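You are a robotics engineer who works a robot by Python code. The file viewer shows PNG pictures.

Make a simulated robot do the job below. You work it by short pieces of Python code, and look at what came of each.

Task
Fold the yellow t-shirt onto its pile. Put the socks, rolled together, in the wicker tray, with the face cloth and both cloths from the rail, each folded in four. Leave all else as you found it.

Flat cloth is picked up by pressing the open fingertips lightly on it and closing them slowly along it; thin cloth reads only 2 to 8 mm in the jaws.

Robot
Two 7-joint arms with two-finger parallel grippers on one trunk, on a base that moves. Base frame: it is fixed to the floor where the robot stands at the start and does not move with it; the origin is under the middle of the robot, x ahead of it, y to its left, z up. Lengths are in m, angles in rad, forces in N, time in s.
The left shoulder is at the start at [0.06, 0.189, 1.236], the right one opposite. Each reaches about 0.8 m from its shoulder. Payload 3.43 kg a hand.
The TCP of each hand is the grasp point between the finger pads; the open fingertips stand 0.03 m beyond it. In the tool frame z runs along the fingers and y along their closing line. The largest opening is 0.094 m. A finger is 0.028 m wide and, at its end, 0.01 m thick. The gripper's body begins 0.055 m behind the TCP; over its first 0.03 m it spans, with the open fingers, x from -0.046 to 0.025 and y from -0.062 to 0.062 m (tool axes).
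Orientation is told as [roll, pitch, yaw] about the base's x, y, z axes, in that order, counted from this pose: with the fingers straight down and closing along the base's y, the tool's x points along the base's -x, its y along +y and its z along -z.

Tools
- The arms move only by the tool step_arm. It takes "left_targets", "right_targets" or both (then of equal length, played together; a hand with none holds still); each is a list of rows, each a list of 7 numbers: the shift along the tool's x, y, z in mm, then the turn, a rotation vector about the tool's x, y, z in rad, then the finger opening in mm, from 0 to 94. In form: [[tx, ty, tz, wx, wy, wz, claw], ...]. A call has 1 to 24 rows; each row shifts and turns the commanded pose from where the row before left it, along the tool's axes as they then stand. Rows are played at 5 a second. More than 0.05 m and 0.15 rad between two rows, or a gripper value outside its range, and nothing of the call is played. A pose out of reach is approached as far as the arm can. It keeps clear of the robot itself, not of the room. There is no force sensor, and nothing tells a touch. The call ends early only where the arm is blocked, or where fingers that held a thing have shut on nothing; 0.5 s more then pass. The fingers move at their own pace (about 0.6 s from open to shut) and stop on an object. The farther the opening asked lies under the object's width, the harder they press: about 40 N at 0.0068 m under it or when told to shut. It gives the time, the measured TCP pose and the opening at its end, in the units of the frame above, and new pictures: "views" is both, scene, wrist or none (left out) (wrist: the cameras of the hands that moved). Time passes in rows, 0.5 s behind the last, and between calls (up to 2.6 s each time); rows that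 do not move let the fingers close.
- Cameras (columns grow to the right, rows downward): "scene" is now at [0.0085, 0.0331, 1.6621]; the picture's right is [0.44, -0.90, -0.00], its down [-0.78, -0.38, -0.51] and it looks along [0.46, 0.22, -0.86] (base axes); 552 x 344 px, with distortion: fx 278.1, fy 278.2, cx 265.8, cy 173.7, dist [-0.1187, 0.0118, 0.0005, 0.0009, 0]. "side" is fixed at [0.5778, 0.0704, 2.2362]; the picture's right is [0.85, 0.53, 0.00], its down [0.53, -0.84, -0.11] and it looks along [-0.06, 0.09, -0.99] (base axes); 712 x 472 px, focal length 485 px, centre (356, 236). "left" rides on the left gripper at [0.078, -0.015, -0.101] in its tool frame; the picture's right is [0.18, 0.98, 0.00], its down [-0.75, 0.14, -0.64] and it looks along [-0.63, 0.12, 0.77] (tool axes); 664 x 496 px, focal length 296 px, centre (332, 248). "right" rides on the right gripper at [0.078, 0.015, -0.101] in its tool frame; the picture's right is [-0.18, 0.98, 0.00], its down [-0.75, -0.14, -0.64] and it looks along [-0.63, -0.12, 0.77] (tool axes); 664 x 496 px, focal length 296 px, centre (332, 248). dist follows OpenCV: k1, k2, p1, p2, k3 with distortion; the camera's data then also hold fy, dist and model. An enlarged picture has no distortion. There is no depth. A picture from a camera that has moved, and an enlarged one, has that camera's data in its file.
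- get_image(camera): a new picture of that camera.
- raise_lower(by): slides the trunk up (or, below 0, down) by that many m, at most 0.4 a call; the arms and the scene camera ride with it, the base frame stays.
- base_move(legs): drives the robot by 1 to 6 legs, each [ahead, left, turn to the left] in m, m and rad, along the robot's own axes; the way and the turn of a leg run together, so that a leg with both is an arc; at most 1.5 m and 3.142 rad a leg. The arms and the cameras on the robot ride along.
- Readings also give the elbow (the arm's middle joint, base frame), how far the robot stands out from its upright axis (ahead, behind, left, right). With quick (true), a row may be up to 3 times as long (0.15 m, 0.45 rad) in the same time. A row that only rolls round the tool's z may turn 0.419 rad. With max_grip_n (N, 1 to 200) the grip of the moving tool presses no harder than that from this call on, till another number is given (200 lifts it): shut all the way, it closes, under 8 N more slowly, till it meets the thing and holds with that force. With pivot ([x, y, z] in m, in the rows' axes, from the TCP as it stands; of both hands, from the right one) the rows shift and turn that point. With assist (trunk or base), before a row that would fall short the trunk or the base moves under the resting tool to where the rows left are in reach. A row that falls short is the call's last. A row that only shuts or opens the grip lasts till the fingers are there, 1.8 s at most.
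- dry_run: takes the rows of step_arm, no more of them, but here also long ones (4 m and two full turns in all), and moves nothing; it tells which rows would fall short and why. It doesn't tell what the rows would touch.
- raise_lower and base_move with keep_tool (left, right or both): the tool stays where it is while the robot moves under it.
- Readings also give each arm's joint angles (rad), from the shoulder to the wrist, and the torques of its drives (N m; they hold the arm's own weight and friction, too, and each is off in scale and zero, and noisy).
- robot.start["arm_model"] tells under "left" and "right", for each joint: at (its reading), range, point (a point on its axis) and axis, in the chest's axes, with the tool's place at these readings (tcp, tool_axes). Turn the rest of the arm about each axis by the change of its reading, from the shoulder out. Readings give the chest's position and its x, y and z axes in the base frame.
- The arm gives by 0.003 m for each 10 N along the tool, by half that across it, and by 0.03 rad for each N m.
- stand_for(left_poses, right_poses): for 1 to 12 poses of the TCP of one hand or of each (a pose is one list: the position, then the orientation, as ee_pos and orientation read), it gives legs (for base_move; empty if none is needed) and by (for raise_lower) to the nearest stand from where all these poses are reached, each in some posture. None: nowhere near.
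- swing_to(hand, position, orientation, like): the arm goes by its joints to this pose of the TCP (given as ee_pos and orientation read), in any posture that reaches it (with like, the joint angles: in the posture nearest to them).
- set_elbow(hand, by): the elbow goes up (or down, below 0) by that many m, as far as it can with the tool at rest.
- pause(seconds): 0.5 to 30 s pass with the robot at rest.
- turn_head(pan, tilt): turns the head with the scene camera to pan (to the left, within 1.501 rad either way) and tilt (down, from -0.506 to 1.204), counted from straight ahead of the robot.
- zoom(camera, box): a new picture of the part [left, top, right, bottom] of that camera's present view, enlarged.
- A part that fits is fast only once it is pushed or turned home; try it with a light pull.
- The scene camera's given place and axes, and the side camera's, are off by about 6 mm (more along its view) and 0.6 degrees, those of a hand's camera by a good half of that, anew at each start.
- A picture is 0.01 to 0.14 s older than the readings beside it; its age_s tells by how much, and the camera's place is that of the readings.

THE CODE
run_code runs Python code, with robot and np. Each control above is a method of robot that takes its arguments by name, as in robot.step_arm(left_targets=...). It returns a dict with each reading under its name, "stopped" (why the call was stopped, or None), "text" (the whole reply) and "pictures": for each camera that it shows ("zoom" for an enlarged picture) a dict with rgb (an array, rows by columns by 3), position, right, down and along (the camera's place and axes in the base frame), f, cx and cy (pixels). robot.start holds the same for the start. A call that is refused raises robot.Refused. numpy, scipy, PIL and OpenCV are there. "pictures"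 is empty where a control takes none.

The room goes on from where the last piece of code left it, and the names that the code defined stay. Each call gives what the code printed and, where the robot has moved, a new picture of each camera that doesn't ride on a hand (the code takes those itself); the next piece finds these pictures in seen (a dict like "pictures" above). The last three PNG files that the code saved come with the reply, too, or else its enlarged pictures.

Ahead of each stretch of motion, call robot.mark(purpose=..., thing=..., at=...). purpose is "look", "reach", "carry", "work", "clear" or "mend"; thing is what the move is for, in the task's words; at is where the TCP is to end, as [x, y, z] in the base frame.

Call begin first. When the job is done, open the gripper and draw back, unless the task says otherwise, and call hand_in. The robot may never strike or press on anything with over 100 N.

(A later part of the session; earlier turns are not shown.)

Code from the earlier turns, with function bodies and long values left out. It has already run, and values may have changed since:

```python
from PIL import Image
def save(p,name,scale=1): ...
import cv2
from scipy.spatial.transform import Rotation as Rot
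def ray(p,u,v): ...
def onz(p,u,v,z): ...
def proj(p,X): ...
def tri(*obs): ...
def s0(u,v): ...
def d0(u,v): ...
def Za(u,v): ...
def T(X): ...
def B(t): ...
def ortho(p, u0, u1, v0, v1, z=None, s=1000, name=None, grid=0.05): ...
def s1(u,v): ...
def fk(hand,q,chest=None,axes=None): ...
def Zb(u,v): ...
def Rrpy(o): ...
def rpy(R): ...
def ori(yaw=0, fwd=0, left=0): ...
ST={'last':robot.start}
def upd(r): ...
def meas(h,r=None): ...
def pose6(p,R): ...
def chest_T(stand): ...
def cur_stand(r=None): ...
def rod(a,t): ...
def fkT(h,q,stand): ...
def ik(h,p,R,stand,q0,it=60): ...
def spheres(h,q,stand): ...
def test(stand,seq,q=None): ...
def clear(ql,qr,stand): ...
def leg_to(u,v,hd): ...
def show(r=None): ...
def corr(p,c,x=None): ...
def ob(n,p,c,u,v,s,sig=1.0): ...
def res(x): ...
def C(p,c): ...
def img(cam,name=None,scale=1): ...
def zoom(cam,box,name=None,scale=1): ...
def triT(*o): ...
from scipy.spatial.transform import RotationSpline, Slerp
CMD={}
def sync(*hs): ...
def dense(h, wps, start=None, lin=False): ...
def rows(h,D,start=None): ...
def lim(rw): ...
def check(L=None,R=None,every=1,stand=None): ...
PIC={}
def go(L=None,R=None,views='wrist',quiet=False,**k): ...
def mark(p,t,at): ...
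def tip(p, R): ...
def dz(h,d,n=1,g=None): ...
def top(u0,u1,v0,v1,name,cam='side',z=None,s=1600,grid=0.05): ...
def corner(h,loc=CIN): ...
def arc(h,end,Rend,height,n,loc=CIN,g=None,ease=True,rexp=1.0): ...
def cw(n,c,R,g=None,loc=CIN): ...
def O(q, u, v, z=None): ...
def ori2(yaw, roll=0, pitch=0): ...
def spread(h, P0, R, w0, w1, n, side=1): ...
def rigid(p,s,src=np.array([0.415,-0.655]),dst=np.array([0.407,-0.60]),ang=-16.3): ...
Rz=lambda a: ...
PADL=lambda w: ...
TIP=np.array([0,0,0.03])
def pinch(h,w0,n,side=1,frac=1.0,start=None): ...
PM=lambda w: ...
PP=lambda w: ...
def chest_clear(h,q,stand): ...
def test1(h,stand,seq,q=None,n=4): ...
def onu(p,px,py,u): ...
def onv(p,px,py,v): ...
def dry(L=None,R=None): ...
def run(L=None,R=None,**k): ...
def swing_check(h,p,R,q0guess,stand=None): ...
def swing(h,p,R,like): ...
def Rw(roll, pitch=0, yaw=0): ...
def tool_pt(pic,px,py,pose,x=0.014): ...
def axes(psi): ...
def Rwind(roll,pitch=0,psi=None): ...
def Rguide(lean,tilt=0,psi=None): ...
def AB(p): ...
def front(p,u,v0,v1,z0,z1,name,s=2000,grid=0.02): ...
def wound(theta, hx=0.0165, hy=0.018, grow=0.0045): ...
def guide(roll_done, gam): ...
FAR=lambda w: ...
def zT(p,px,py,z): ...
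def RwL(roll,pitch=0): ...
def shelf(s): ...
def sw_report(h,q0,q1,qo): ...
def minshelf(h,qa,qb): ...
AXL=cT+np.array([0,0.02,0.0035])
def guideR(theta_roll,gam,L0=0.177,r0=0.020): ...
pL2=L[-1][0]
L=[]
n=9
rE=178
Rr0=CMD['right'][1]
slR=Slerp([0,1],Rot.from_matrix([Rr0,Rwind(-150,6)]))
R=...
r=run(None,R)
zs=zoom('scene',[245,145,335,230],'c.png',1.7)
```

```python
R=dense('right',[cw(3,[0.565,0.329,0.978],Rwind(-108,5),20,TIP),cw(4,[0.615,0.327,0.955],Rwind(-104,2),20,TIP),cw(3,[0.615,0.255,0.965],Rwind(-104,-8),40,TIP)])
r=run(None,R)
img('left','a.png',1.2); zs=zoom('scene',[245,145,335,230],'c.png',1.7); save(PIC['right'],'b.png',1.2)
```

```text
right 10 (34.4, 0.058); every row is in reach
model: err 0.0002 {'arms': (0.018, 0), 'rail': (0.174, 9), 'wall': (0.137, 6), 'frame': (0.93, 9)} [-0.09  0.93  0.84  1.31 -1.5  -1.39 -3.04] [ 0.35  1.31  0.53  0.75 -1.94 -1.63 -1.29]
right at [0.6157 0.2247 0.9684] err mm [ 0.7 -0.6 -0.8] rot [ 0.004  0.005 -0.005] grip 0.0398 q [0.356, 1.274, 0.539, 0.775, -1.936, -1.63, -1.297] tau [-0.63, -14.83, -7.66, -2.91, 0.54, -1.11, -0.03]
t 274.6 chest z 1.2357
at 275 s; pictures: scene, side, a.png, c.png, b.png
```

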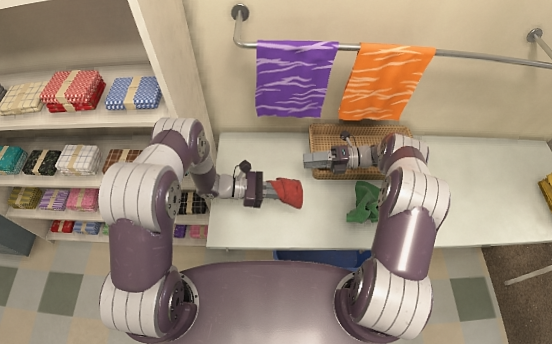

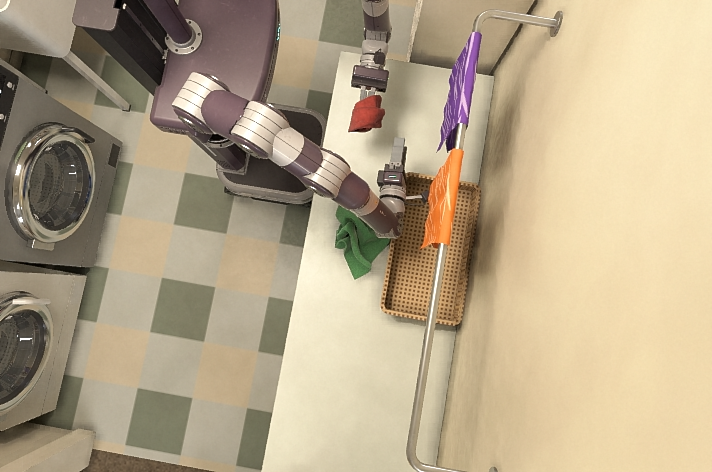

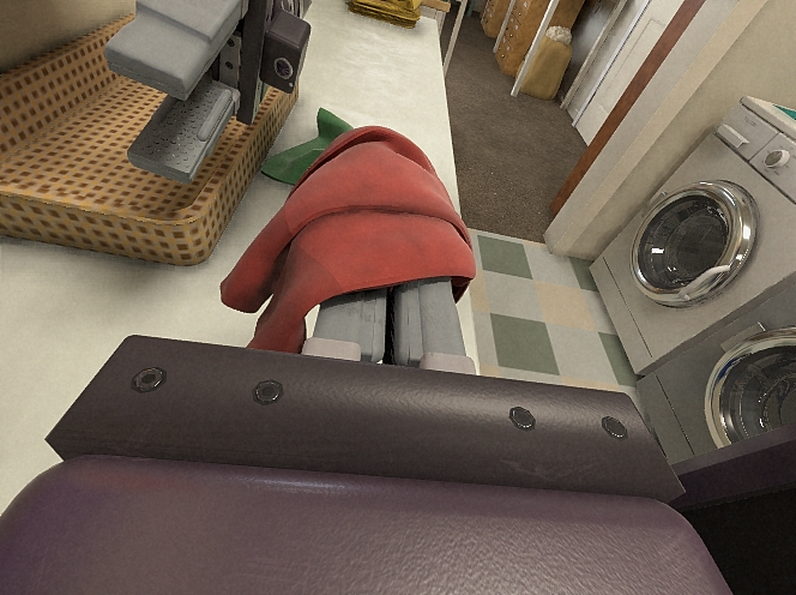

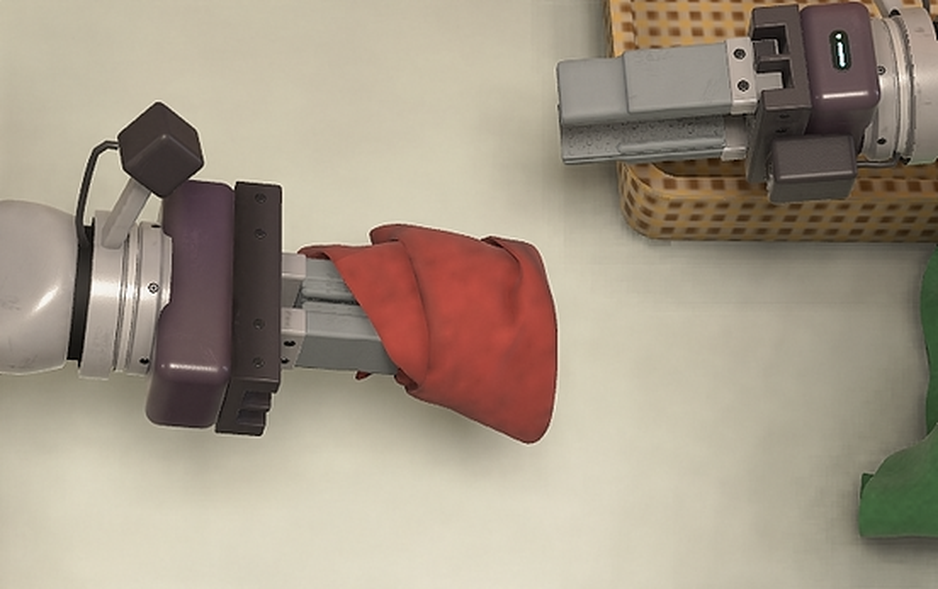

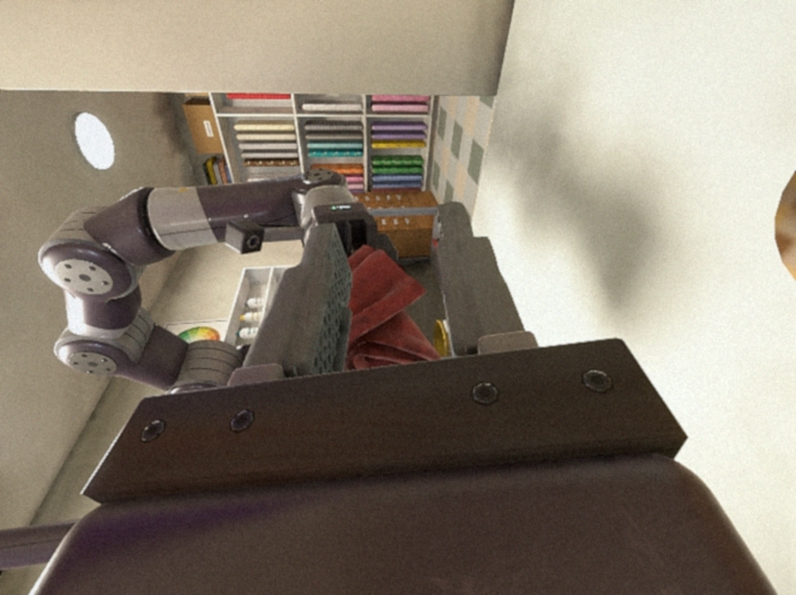

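```python
st=cur_stand(); RRg=ori(90,0,0); preR=np.array([0.497,0.262,1.055])
q0=np.array(ST['last']['right_joint angles']); qlft=np.array(ST['last']['left_joint angles'])
q1,e=ik('right',preR,RRg,st,[-0.2,0.6,0.1,2.0,0,0.4,-1.4]); print(q1.round(2),e)
sw_report('right',q0,q1,qlft)
for t in np.linspace(0,1,11):
    s=spheres('right',q0+(q1-q0)*t,st); print(round((np.hypot(np.clip(0.70-s[:,0],0,9),np.clip(1.06-s[:,2],0,9))-s[:,3]).min(),3),round((np.linalg.norm(s[:,:3]-[0.495,0.29,0.96],axis=1)-s[:,3]-0.04).min(),3),end=' | ')
front(zs,0.50,0.22,0.40,0.88,1.05,'a.png',s=4000); zt=top(0.42,0.58,0.22,0.42,'b.png',z=0.965,s=4000,grid=0.02)
```

```text
[-0.24  0.48  0.11  2.13 -0.    0.43 -1.33] 2.0500299483005225e-05
0.0 [0.616 0.224 0.972] cam [0.698 0.12  1.007] shelf 0.319 low 0.907 chest 0.172 0.103
0.1 [0.668 0.243 0.984] cam [0.726 0.127 1.03 ] shelf 0.301 low 0.926 chest 0.178 0.144
0.2 [0.712 0.253 0.998] cam [0.745 0.131 1.052] shelf 0.292 low 0.945 chest 0.185 0.165
0.3 [0.743 0.256 1.01 ] cam [0.754 0.133 1.072] shelf 0.291 low 0.964 chest 0.192 0.182
0.4 [0.758 0.252 1.018] cam [0.75  0.134 1.088] shelf 0.295 low 0.982 chest 0.2 0.185
0.5 [0.756 0.246 1.024] cam [0.734 0.136 1.103] shelf 0.298 low 0.997 chest 0.208 0.176
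0.6 [0.736 0.24  1.027] cam [0.706 0.138 1.115] shelf 0.294 low 0.999 chest 0.217 0.157
0.7 [0.697 0.237 1.029] cam [0.667 0.144 1.125] shelf 0.291 low 1.0 chest 0.227 0.131
0.8 [0.642 0.239 1.033] cam [0.617 0.152 1.136] shelf 0.287 low 1.002 chest 0.238 0.105
0.9 [0.574 0.247 1.041] cam [0.56  0.163 1.148] shelf 0.28 low 1.009 chest 0.201 0.082
1.0 [0.497 0.262 1.055] cam [0.497 0.177 1.163] shelf 0.273 low 1.023 chest 0.134 0.054
0.04 0.073 | 0.016 0.115 | -0.006 0.137 | -0.028 0.154 | -0.041 0.157 | -0.036 0.149 | -0.033 0.13 | -0.015 0.104 | 0.022 0.08 | 0.071 0.055 | 0.13 0.028 |
at 276 s; pictures: a.png, b.png
```

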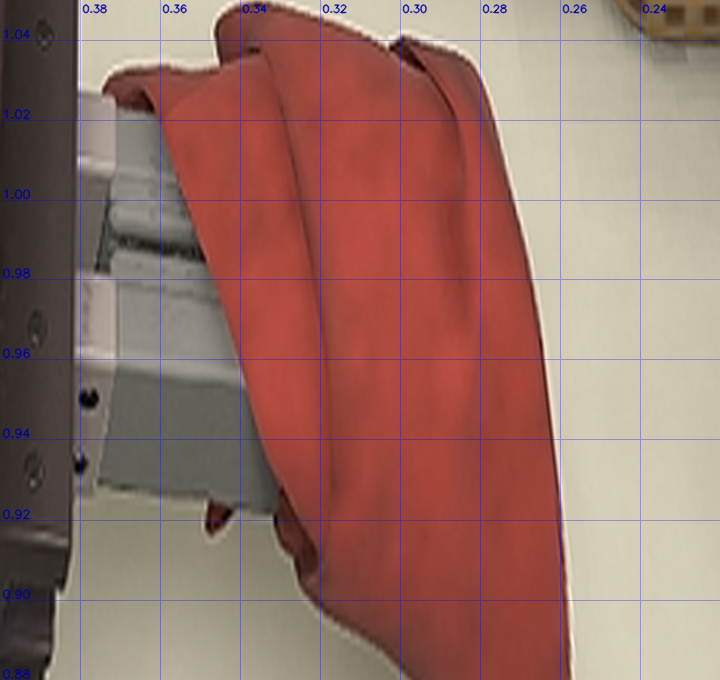

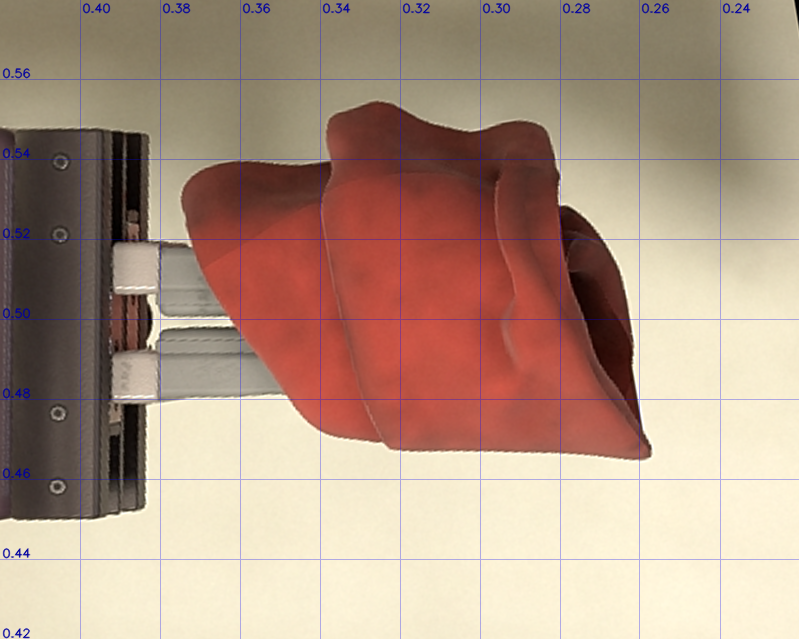

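```python
def Rdir(z,cam):
    z=np.array(z,float); z/=np.linalg.norm(z); x=np.array(cam,float); x=x-z*(x@z); x/=np.linalg.norm(x); return np.stack([x,np.cross(z,x),z],1)
print(CMD['right'][1][:,0].round(2))
preR=np.array([0.503,0.272,1.045])
R=dense('right',[(8,[0.605,0.205,1.0],Rdir([0.55,0.55,-0.62],[0.6,-0.75,0]),60),(4,[0.58,0.20,1.03],Rdir([0.68,0.14,-0.72],[0.2,-1,0]),80),(7,preR,RRg,94)])
ok=dry(None,R)
q=np.array(ST['last']['right_joint angles'])
for d in R:
    q,e=ik('right',d[0],d[1],st,q); s=spheres('right',q,st)
    print(q.round(2),round(e,3),round((np.hypot(np.clip(0.70-s[:,0],0,9),np.clip(1.06-s[:,2],0,9))-s[:,3]).min(),3),round((np.linalg.norm(s[:,:3]-[0.50,0.29,0.96],axis=1)-s[:,3]-0.04).min(),3),round(chest_clear('right',q,st),3))
```

```text
[0.97 0.03 0.24]
right 19 (21.7, 0.139); every row is in reach
model: err 0.0002 {'arms': (0.04, 18), 'rail': (0.161, 18), 'wall': (0.148, 0), 'frame': (0.93, 0)} [-0.09  0.88  0.88  1.29 -1.5  -1.39 -3.02] [-0.26  0.71 -0.27  2.29 -0.    0.41 -1.3 ]
[ 0.37  1.16  0.62  0.88 -1.89 -1.52 -1.29] 0.0 0.04 0.069 0.177
[ 0.38  1.04  0.69  0.99 -1.83 -1.41 -1.28] 0.0 0.039 0.071 0.183
[ 0.39  0.93  0.75  1.09 -1.76 -1.31 -1.27] 0.0 0.04 0.073 0.188
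[ 0.38  0.82  0.8   1.19 -1.68 -1.21 -1.26] 0.0 0.042 0.075 0.193
[ 0.37  0.72  0.84  1.29 -1.59 -1.11 -1.25] 0.0 0.047 0.077 0.197
[ 0.35  0.62  0.88  1.38 -1.49 -1.01 -1.23] 0.0 0.055 0.078 0.201
[ 0.32  0.52  0.9   1.46 -1.38 -0.9  -1.21] 0.0 0.065 0.078 0.206
[ 0.28  0.43  0.92  1.53 -1.27 -0.79 -1.19] 0.0 0.077 0.075 0.211
[ 0.24  0.33  0.98  1.59 -1.08 -0.73 -1.23] 0.0 0.09 0.069 0.213
[ 0.19  0.22  1.03  1.65 -0.87 -0.65 -1.27] 0.0 0.09 0.066 0.195
[ 0.12  0.1   1.09  1.69 -0.64 -0.58 -1.33] 0.0 0.093 0.063 0.174
[ 0.04  0.01  1.15  1.71 -0.35 -0.5  -1.43] 0.0 0.098 0.06 0.155
[ 0.02 -0.    1.07  1.74 -0.36 -0.34 -1.36] 0.0 0.106 0.066 0.163
[-0.02  0.02  0.98  1.78 -0.4  -0.19 -1.27] 0.0 0.108 0.066 0.171
[-0.06  0.12  0.79  1.87 -0.48 -0.08 -1.12] 0.0 0.109 0.056 0.179
[-0.11  0.37  0.34  2.12 -0.54 -0.02 -1.  ] 0.0 0.111 0.045 0.171
[-0.16  0.68 -0.24  2.38 -0.08  0.1  -1.37] 0.0 0.114 0.033 0.16
[-0.21  0.69 -0.25  2.34 -0.05  0.26 -1.34] 0.0 0.119 0.023 0.148
[-0.26  0.71 -0.27  2.29 -0.    0.41 -1.3 ] 0.0 0.124 0.015 0.137
at 276 s; pictures: scene, side
```

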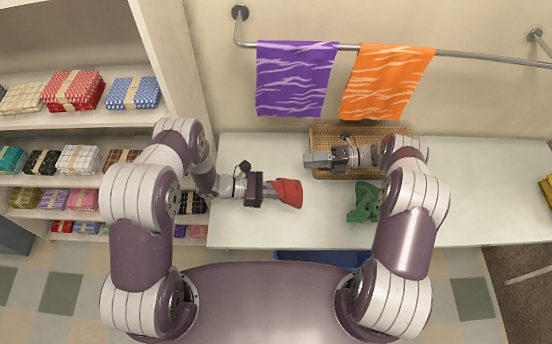

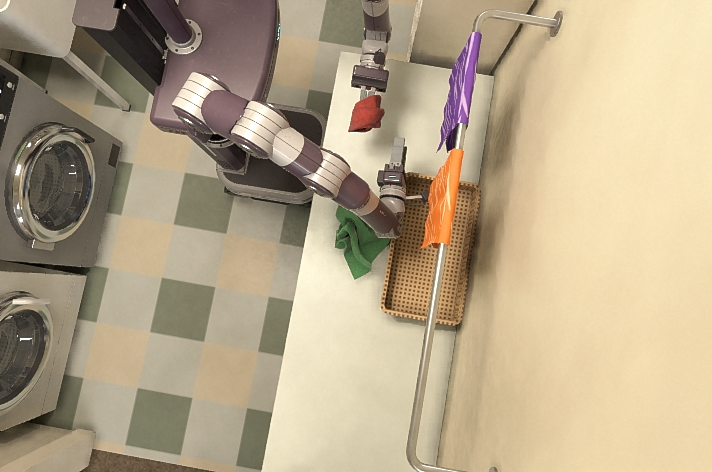

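```python
mark('reach','socks',preR)
r=go(None,R)
zr=zoom('right',[220,120,460,340],'b.png',1.4); img('left','a.png',1.2); zs=zoom('scene',[245,145,335,230],'c.png',1.7)
```

```text
right at [0.5033 0.2717 1.0452] err mm [ 0.3 -0.3  0.2] rot [-0.     0.004  0.002] grip 0.0919 q [-0.258, 0.663, -0.182, 2.251, 0.0, 0.41, -1.307] tau [-0.09, -11.17, -5.56, -2.24, 0.06, 0.0, 0.0]
t 280.5 chest z 1.2358
at 281 s; pictures: scene, side, b.png, a.png, c.png
```

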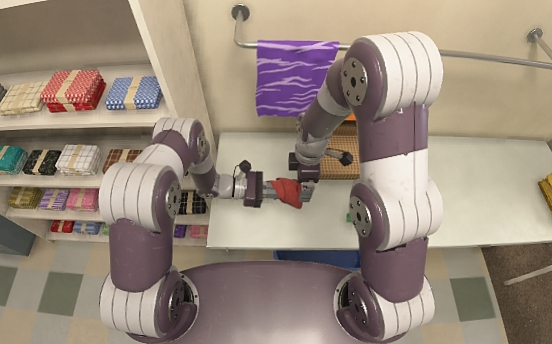

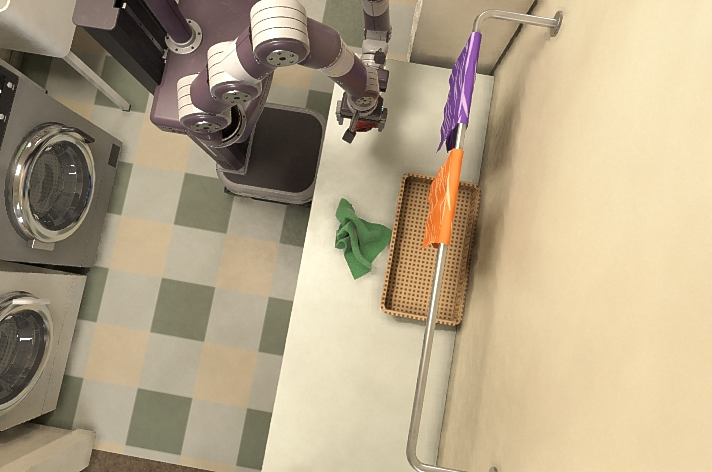

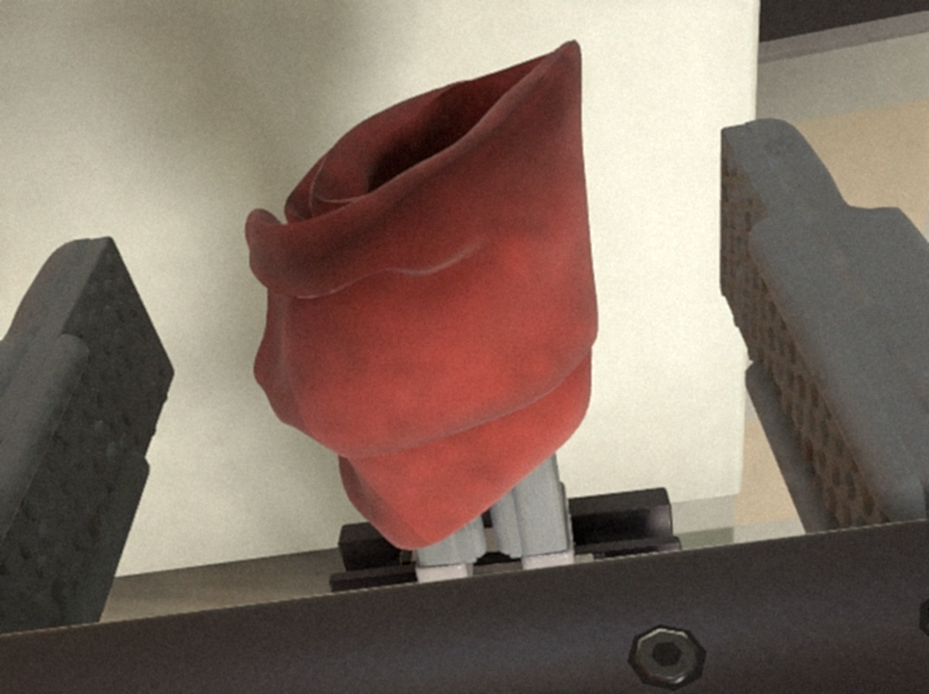

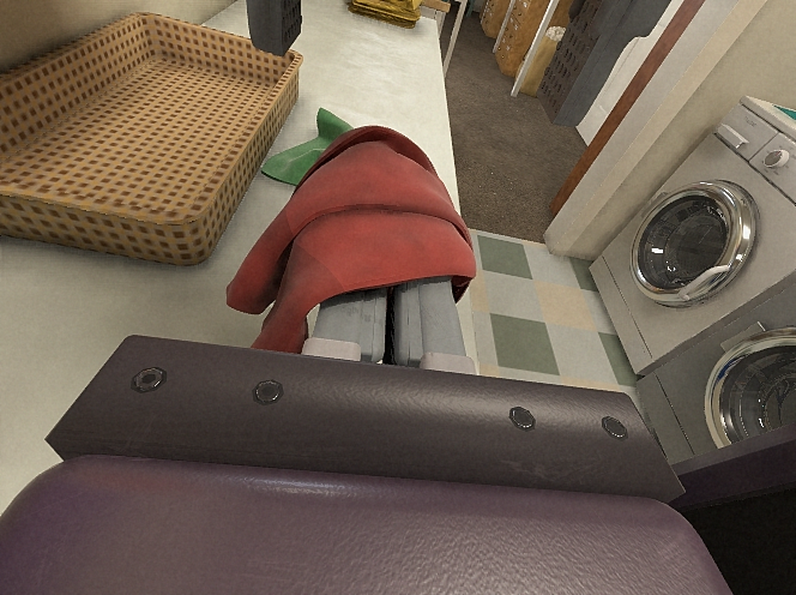

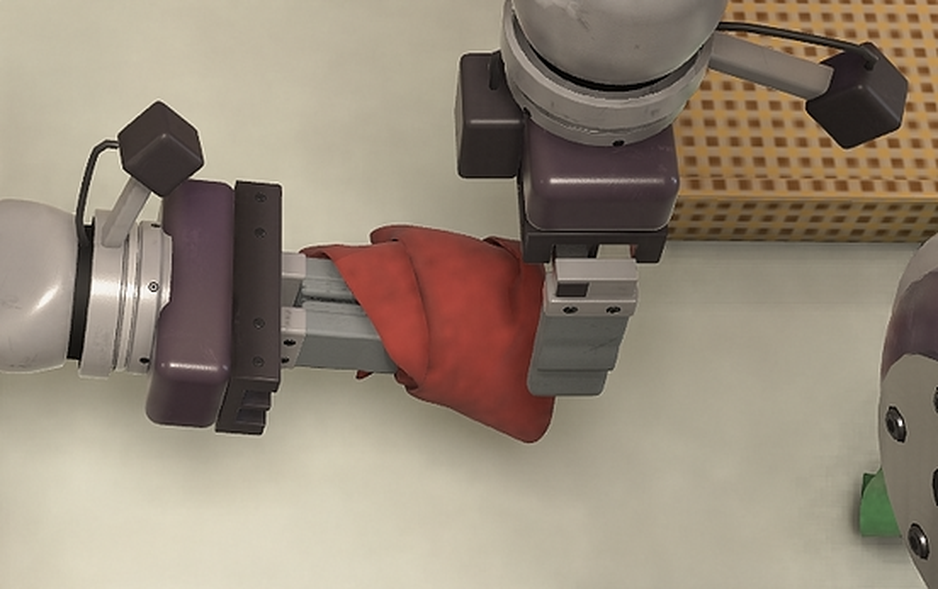

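```python
pl_,Rl_=meas('left'); pr_,Rr_=meas('right')
def dots(pic,pts,name,scale):
    im=np.ascontiguousarray(pic['rgb']).copy(); im=cv2.resize(im,None,fx=scale,fy=scale,interpolation=cv2.INTER_CUBIC)
    for a in proj(pic,np.array([B(p) for p in pts])): cv2.circle(im,(int(a[0]*scale),int(a[1]*scale)),3,(0,255,0),-1)
    Image.fromarray(im).save(name)
ptsL=[pl_+Rl_@[0.014,y,z] for y in (-0.0185,-0.0035,0.0035,0.0185) for z in (-0.044,)]+[pl_+Rl_@[0.014,y,0.03] for y in (-0.0135,0.0135)]
ptsR=[pr_+Rr_@[x,0.046+0.01,0.03] for x in (-0.014,0.014)]
dots(zr,ptsL,'a.png',1.4); dots(zs,ptsL+ptsR,'b.png',1.7)
print('heel corner',triT((zr,575/1.4,42/1.4),(zs,532/1.7,441/1.7)))
for z in (0.93,0.94): print('bottom rim',zT(zr,400/1.4,105/1.4,z),'B tail end',zT(zr,257/1.4,210/1.4,z))
print('top rim',zT(zr,400/1.4,185/1.4,0.985))
```

```text
heel corner (array([0.4672, 0.2735, 0.9244]), [0.0005, 0.0005])
bottom rim [0.5101 0.279  0.93  ] B tail end [0.5519 0.2992 0.93  ]
bottom rim [0.509  0.2751 0.94  ] B tail end [0.5488 0.2944 0.94  ]
top rim [0.5072 0.2727 0.985 ]
at 281 s; pictures: a.png, b.png
```

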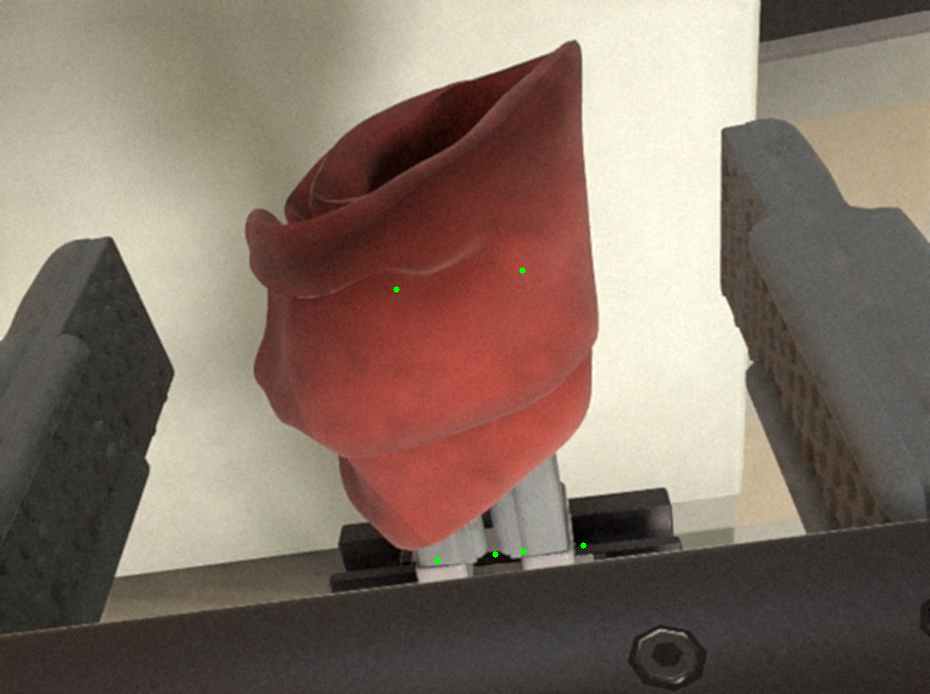

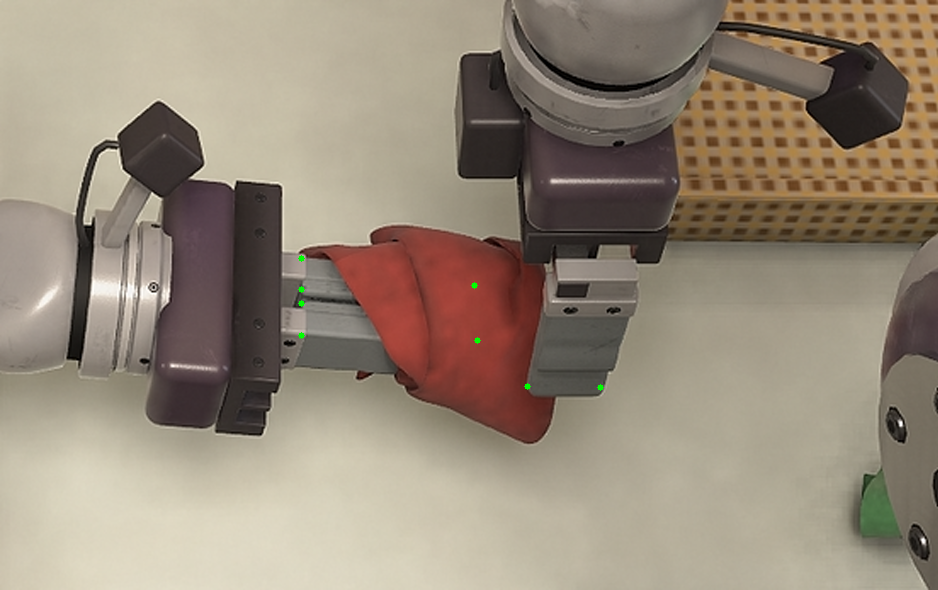

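```python
mark('reach','socks',[0.504,0.284,0.961])
R=dense('right',[cw(2,[0.508,0.283,0.985],RRg,94,TIP),cw(3,[0.508,0.2835,0.931],RRg,94,TIP),cw(5,[0.5045,0.2835,0.931],RRg,0,TIP),(2,None,None,0)])
r=run(None,R,max_grip_n=200); print(r['left_joint torques'])
zr=zoom('right',[220,120,460,340],'b.png',1.2); img('left','a.png',1.2); zs=zoom('scene',[245,145,335,230],'c.png',1.7)
```

```text
right 12 (22.4, 0.0); every row is in reach
model: err 0.0002 {'arms': (-0.003, 7), 'rail': (0.161, 0), 'wall': (0.285, 1), 'frame': (1.124, 0)} [-0.09  0.88  0.88  1.29 -1.5  -1.39 -3.02] [-0.29  0.89 -0.11  2.16 -0.    0.2  -1.27]
right at [0.5065 0.2821 0.9609] err mm [ 2.  -1.4 -0.1] rot [ 0.005  0.002 -0.004] grip 0.0139 q [-0.281, 0.874, -0.086, 2.152, 0.03, 0.199, -1.309] tau [-3.26, -11.91, -5.41, -0.55, 0.17, 0.52, -0.05]
t 284.9 chest z 1.2358
[-0.98, -14.51, -8.11, -3.08, 1.23, -1.06, 0.15]
at 285 s; pictures: scene, side, b.png, a.png, c.png
```

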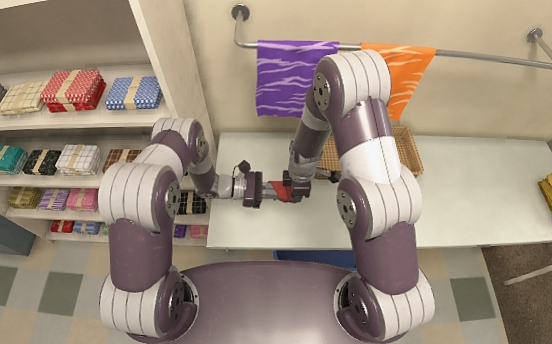

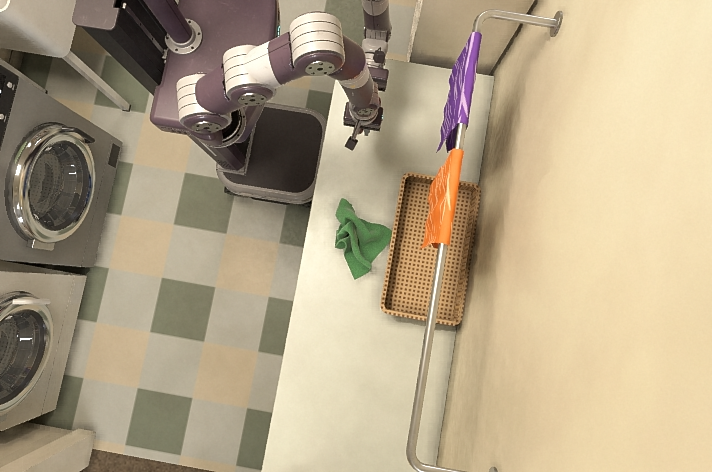

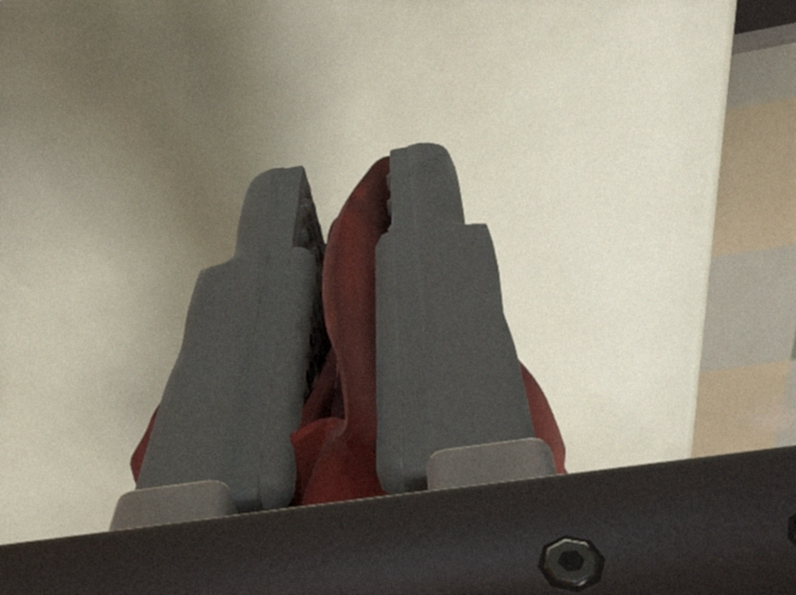

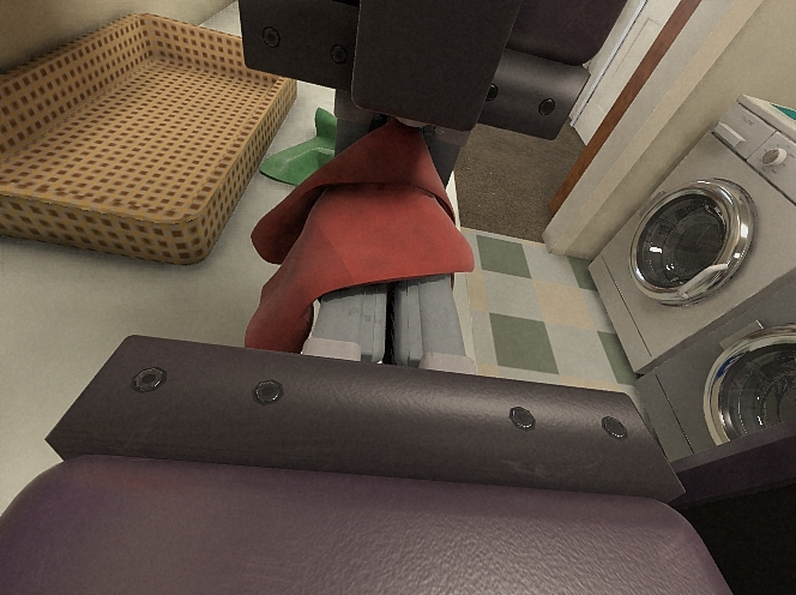

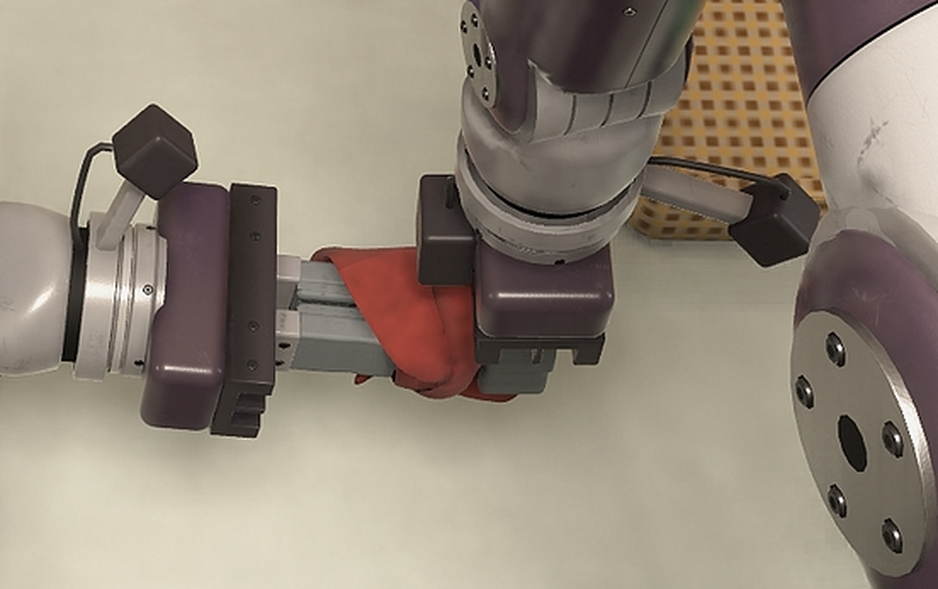

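```python
zl_=CMD['left'][1][:,2]; p0=CMD['left'][0].copy(); Rl_=CMD['left'][1]
mark('clear','socks',p0-0.09*zl_)
L=[(p0-0.003*zl_,Rl_,0.),(p0-0.005*zl_,Rl_,0.),(p0-0.005*zl_,Rl_,0.),(p0-0.005*zl_,Rl_,17.)]+[(p0-(0.005+0.004*i)*zl_,Rl_,17.) for i in range(1,6)]
r=run(L,None); print(r['right_grip_width'],r['right_joint torques'])
zr=zoom('right',[220,120,460,340],'b.png',1.2); save(PIC['left'],'a.png',1.2); zs=zoom('scene',[245,145,335,230],'c.png',1.7)
```

```text
left 9 (4.0, 0.0); every row is in reach
model: err 0.0 {'arms': (0.003, 0), 'rail': (0.174, 0), 'wall': (0.287, 0), 'frame': (1.125, 0)} [-0.01  0.81  1.02  1.18 -1.59 -1.4  -2.97] [-0.28  0.87 -0.09  2.15  0.03  0.2  -1.31]
left at [0.4996 0.3574 0.9725] err mm [-0.4  1.3 -0.1] rot [-0.003  0.001  0.007] grip 0.0169 q [-0.009, 0.867, 0.887, 1.307, -1.574, -1.4, -3.026] tau [-0.52, -13.86, -6.49, -1.4, 0.17, -1.19, 0.02]
t 287.3 chest z 1.2358
0.0133 [-0.26, -12.23, -6.04, -1.45, -0.06, 0.08, 0.06]
at 288 s; pictures: scene, side, b.png, a.png, c.png
```

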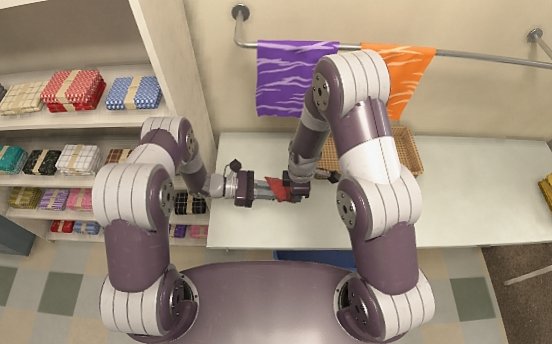

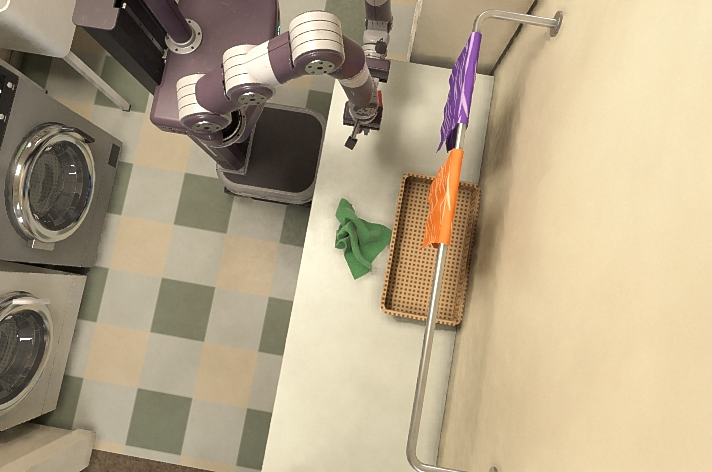

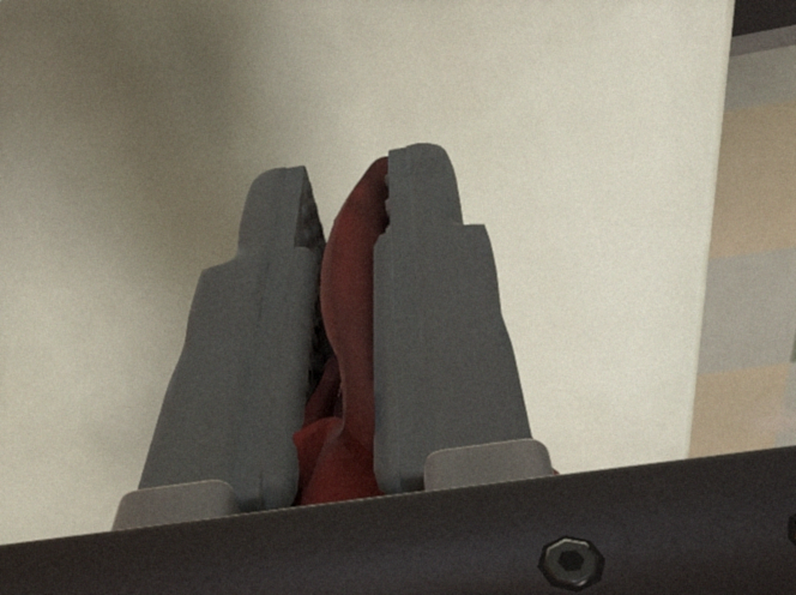

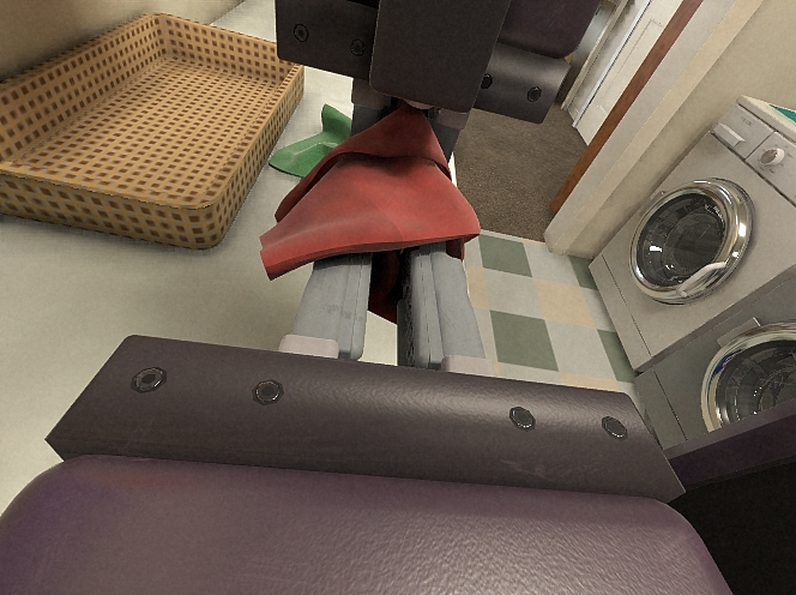

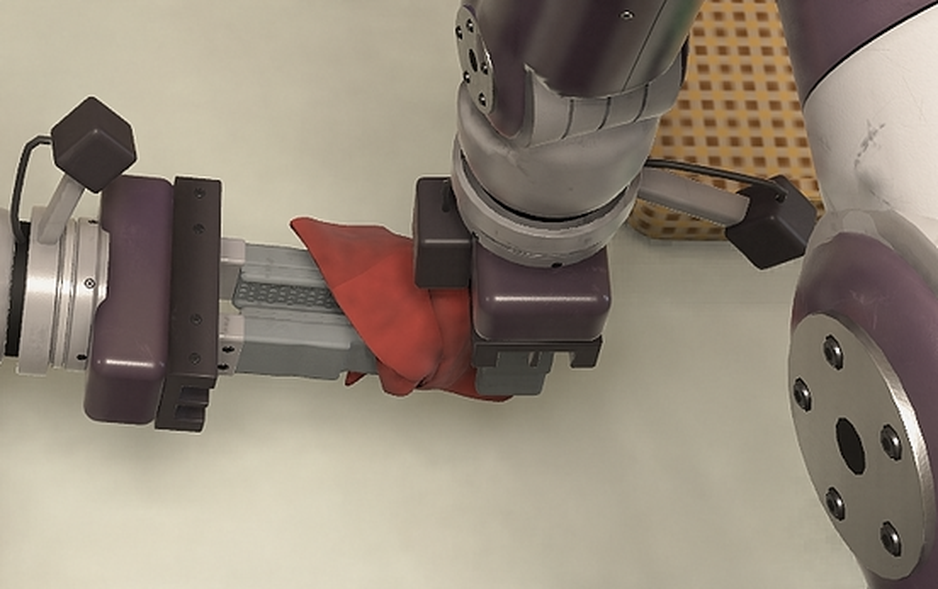

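```python
p1=CMD['left'][0].copy()
L=dense('left',[(3,p1-0.018*zl_+[0,0,-0.003],None,14),(3,p1-0.045*zl_+[0,0,-0.022],None,14),(3,p1-0.085*zl_+[-0.01,0,-0.025],RwL(170,-12),30)])
r=run(L,None); print(r['right_grip_width'])
zl=zoom('left',[200,60,440,280],'a.png',1.4); zs=zoom('scene',[245,145,335,230],'c.png',1.7); save(PIC['left'],'b.png',1.2)
```

```text
left 9 (15.7, 0.048); every row is in reach
model: err 0.0002 {'arms': (0.027, 0), 'rail': (0.176, 0), 'wall': (0.288, 0), 'frame': (1.127, 0)} [ 0.24  0.83  1.    1.18 -1.84 -1.39 -2.84] [-0.29  0.87 -0.08  2.15  0.02  0.19 -1.29]
left at [0.4896 0.4408 0.9621] err mm [-0.4  0.9 -0.2] rot [-0.001 -0.001  0.006] grip 0.0299 q [0.243, 0.888, 0.867, 1.312, -1.831, -1.381, -2.897] tau [0.17, -13.28, -5.85, -0.92, 0.0, -1.17, -0.05]
t 289.9 chest z 1.2358
0.0133
at 290 s; pictures: scene, side, a.png, c.png, b.png
```

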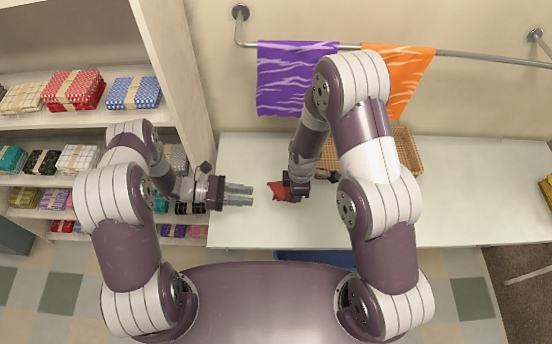

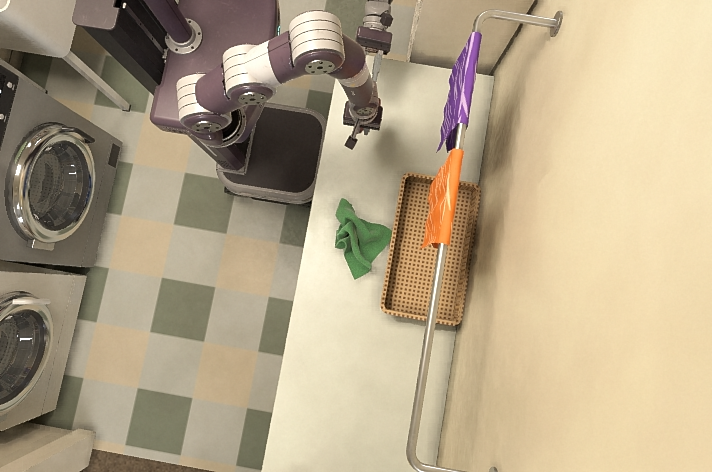

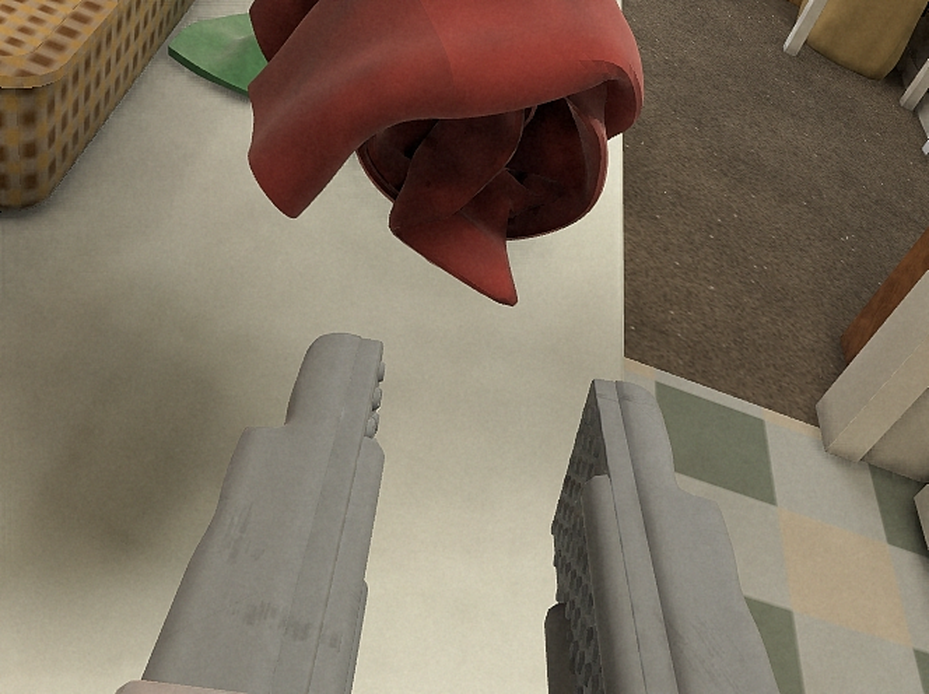

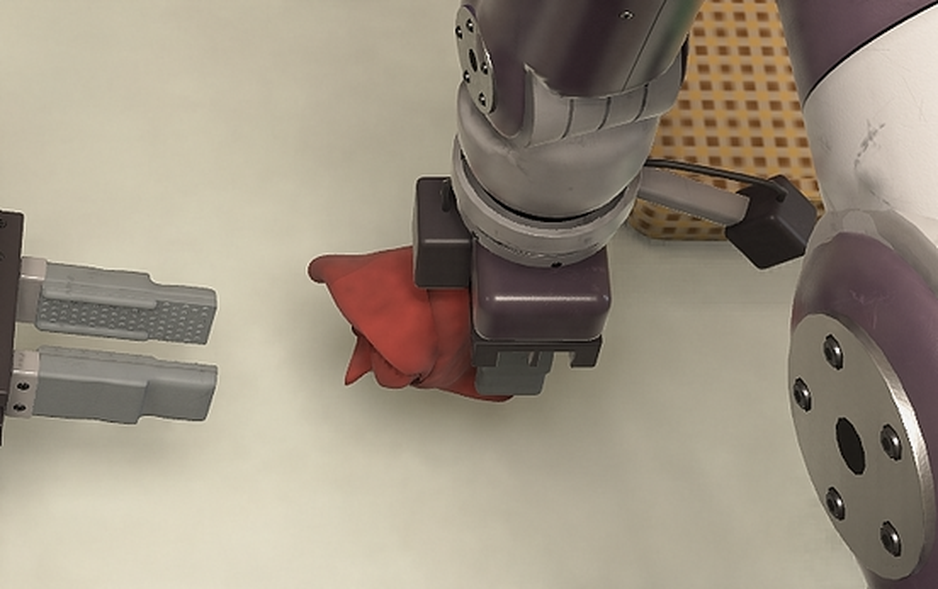

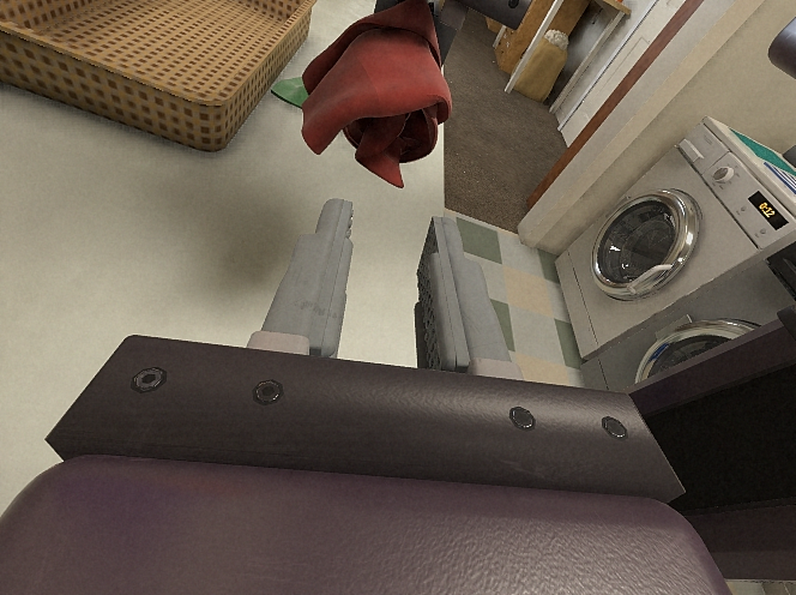

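```python
q=top(0.42,0.66,-0.16,0.13,'a.png',s=3400,grid=0.02,z=0.81)
zg=zoom('scene',[335,170,415,235],'b.png',1.7)
zp=zoom('scene',[245,30,345,125],'c.png',1.7)
```

```text
at 290 s; pictures: a.png, b.png, c.png
```

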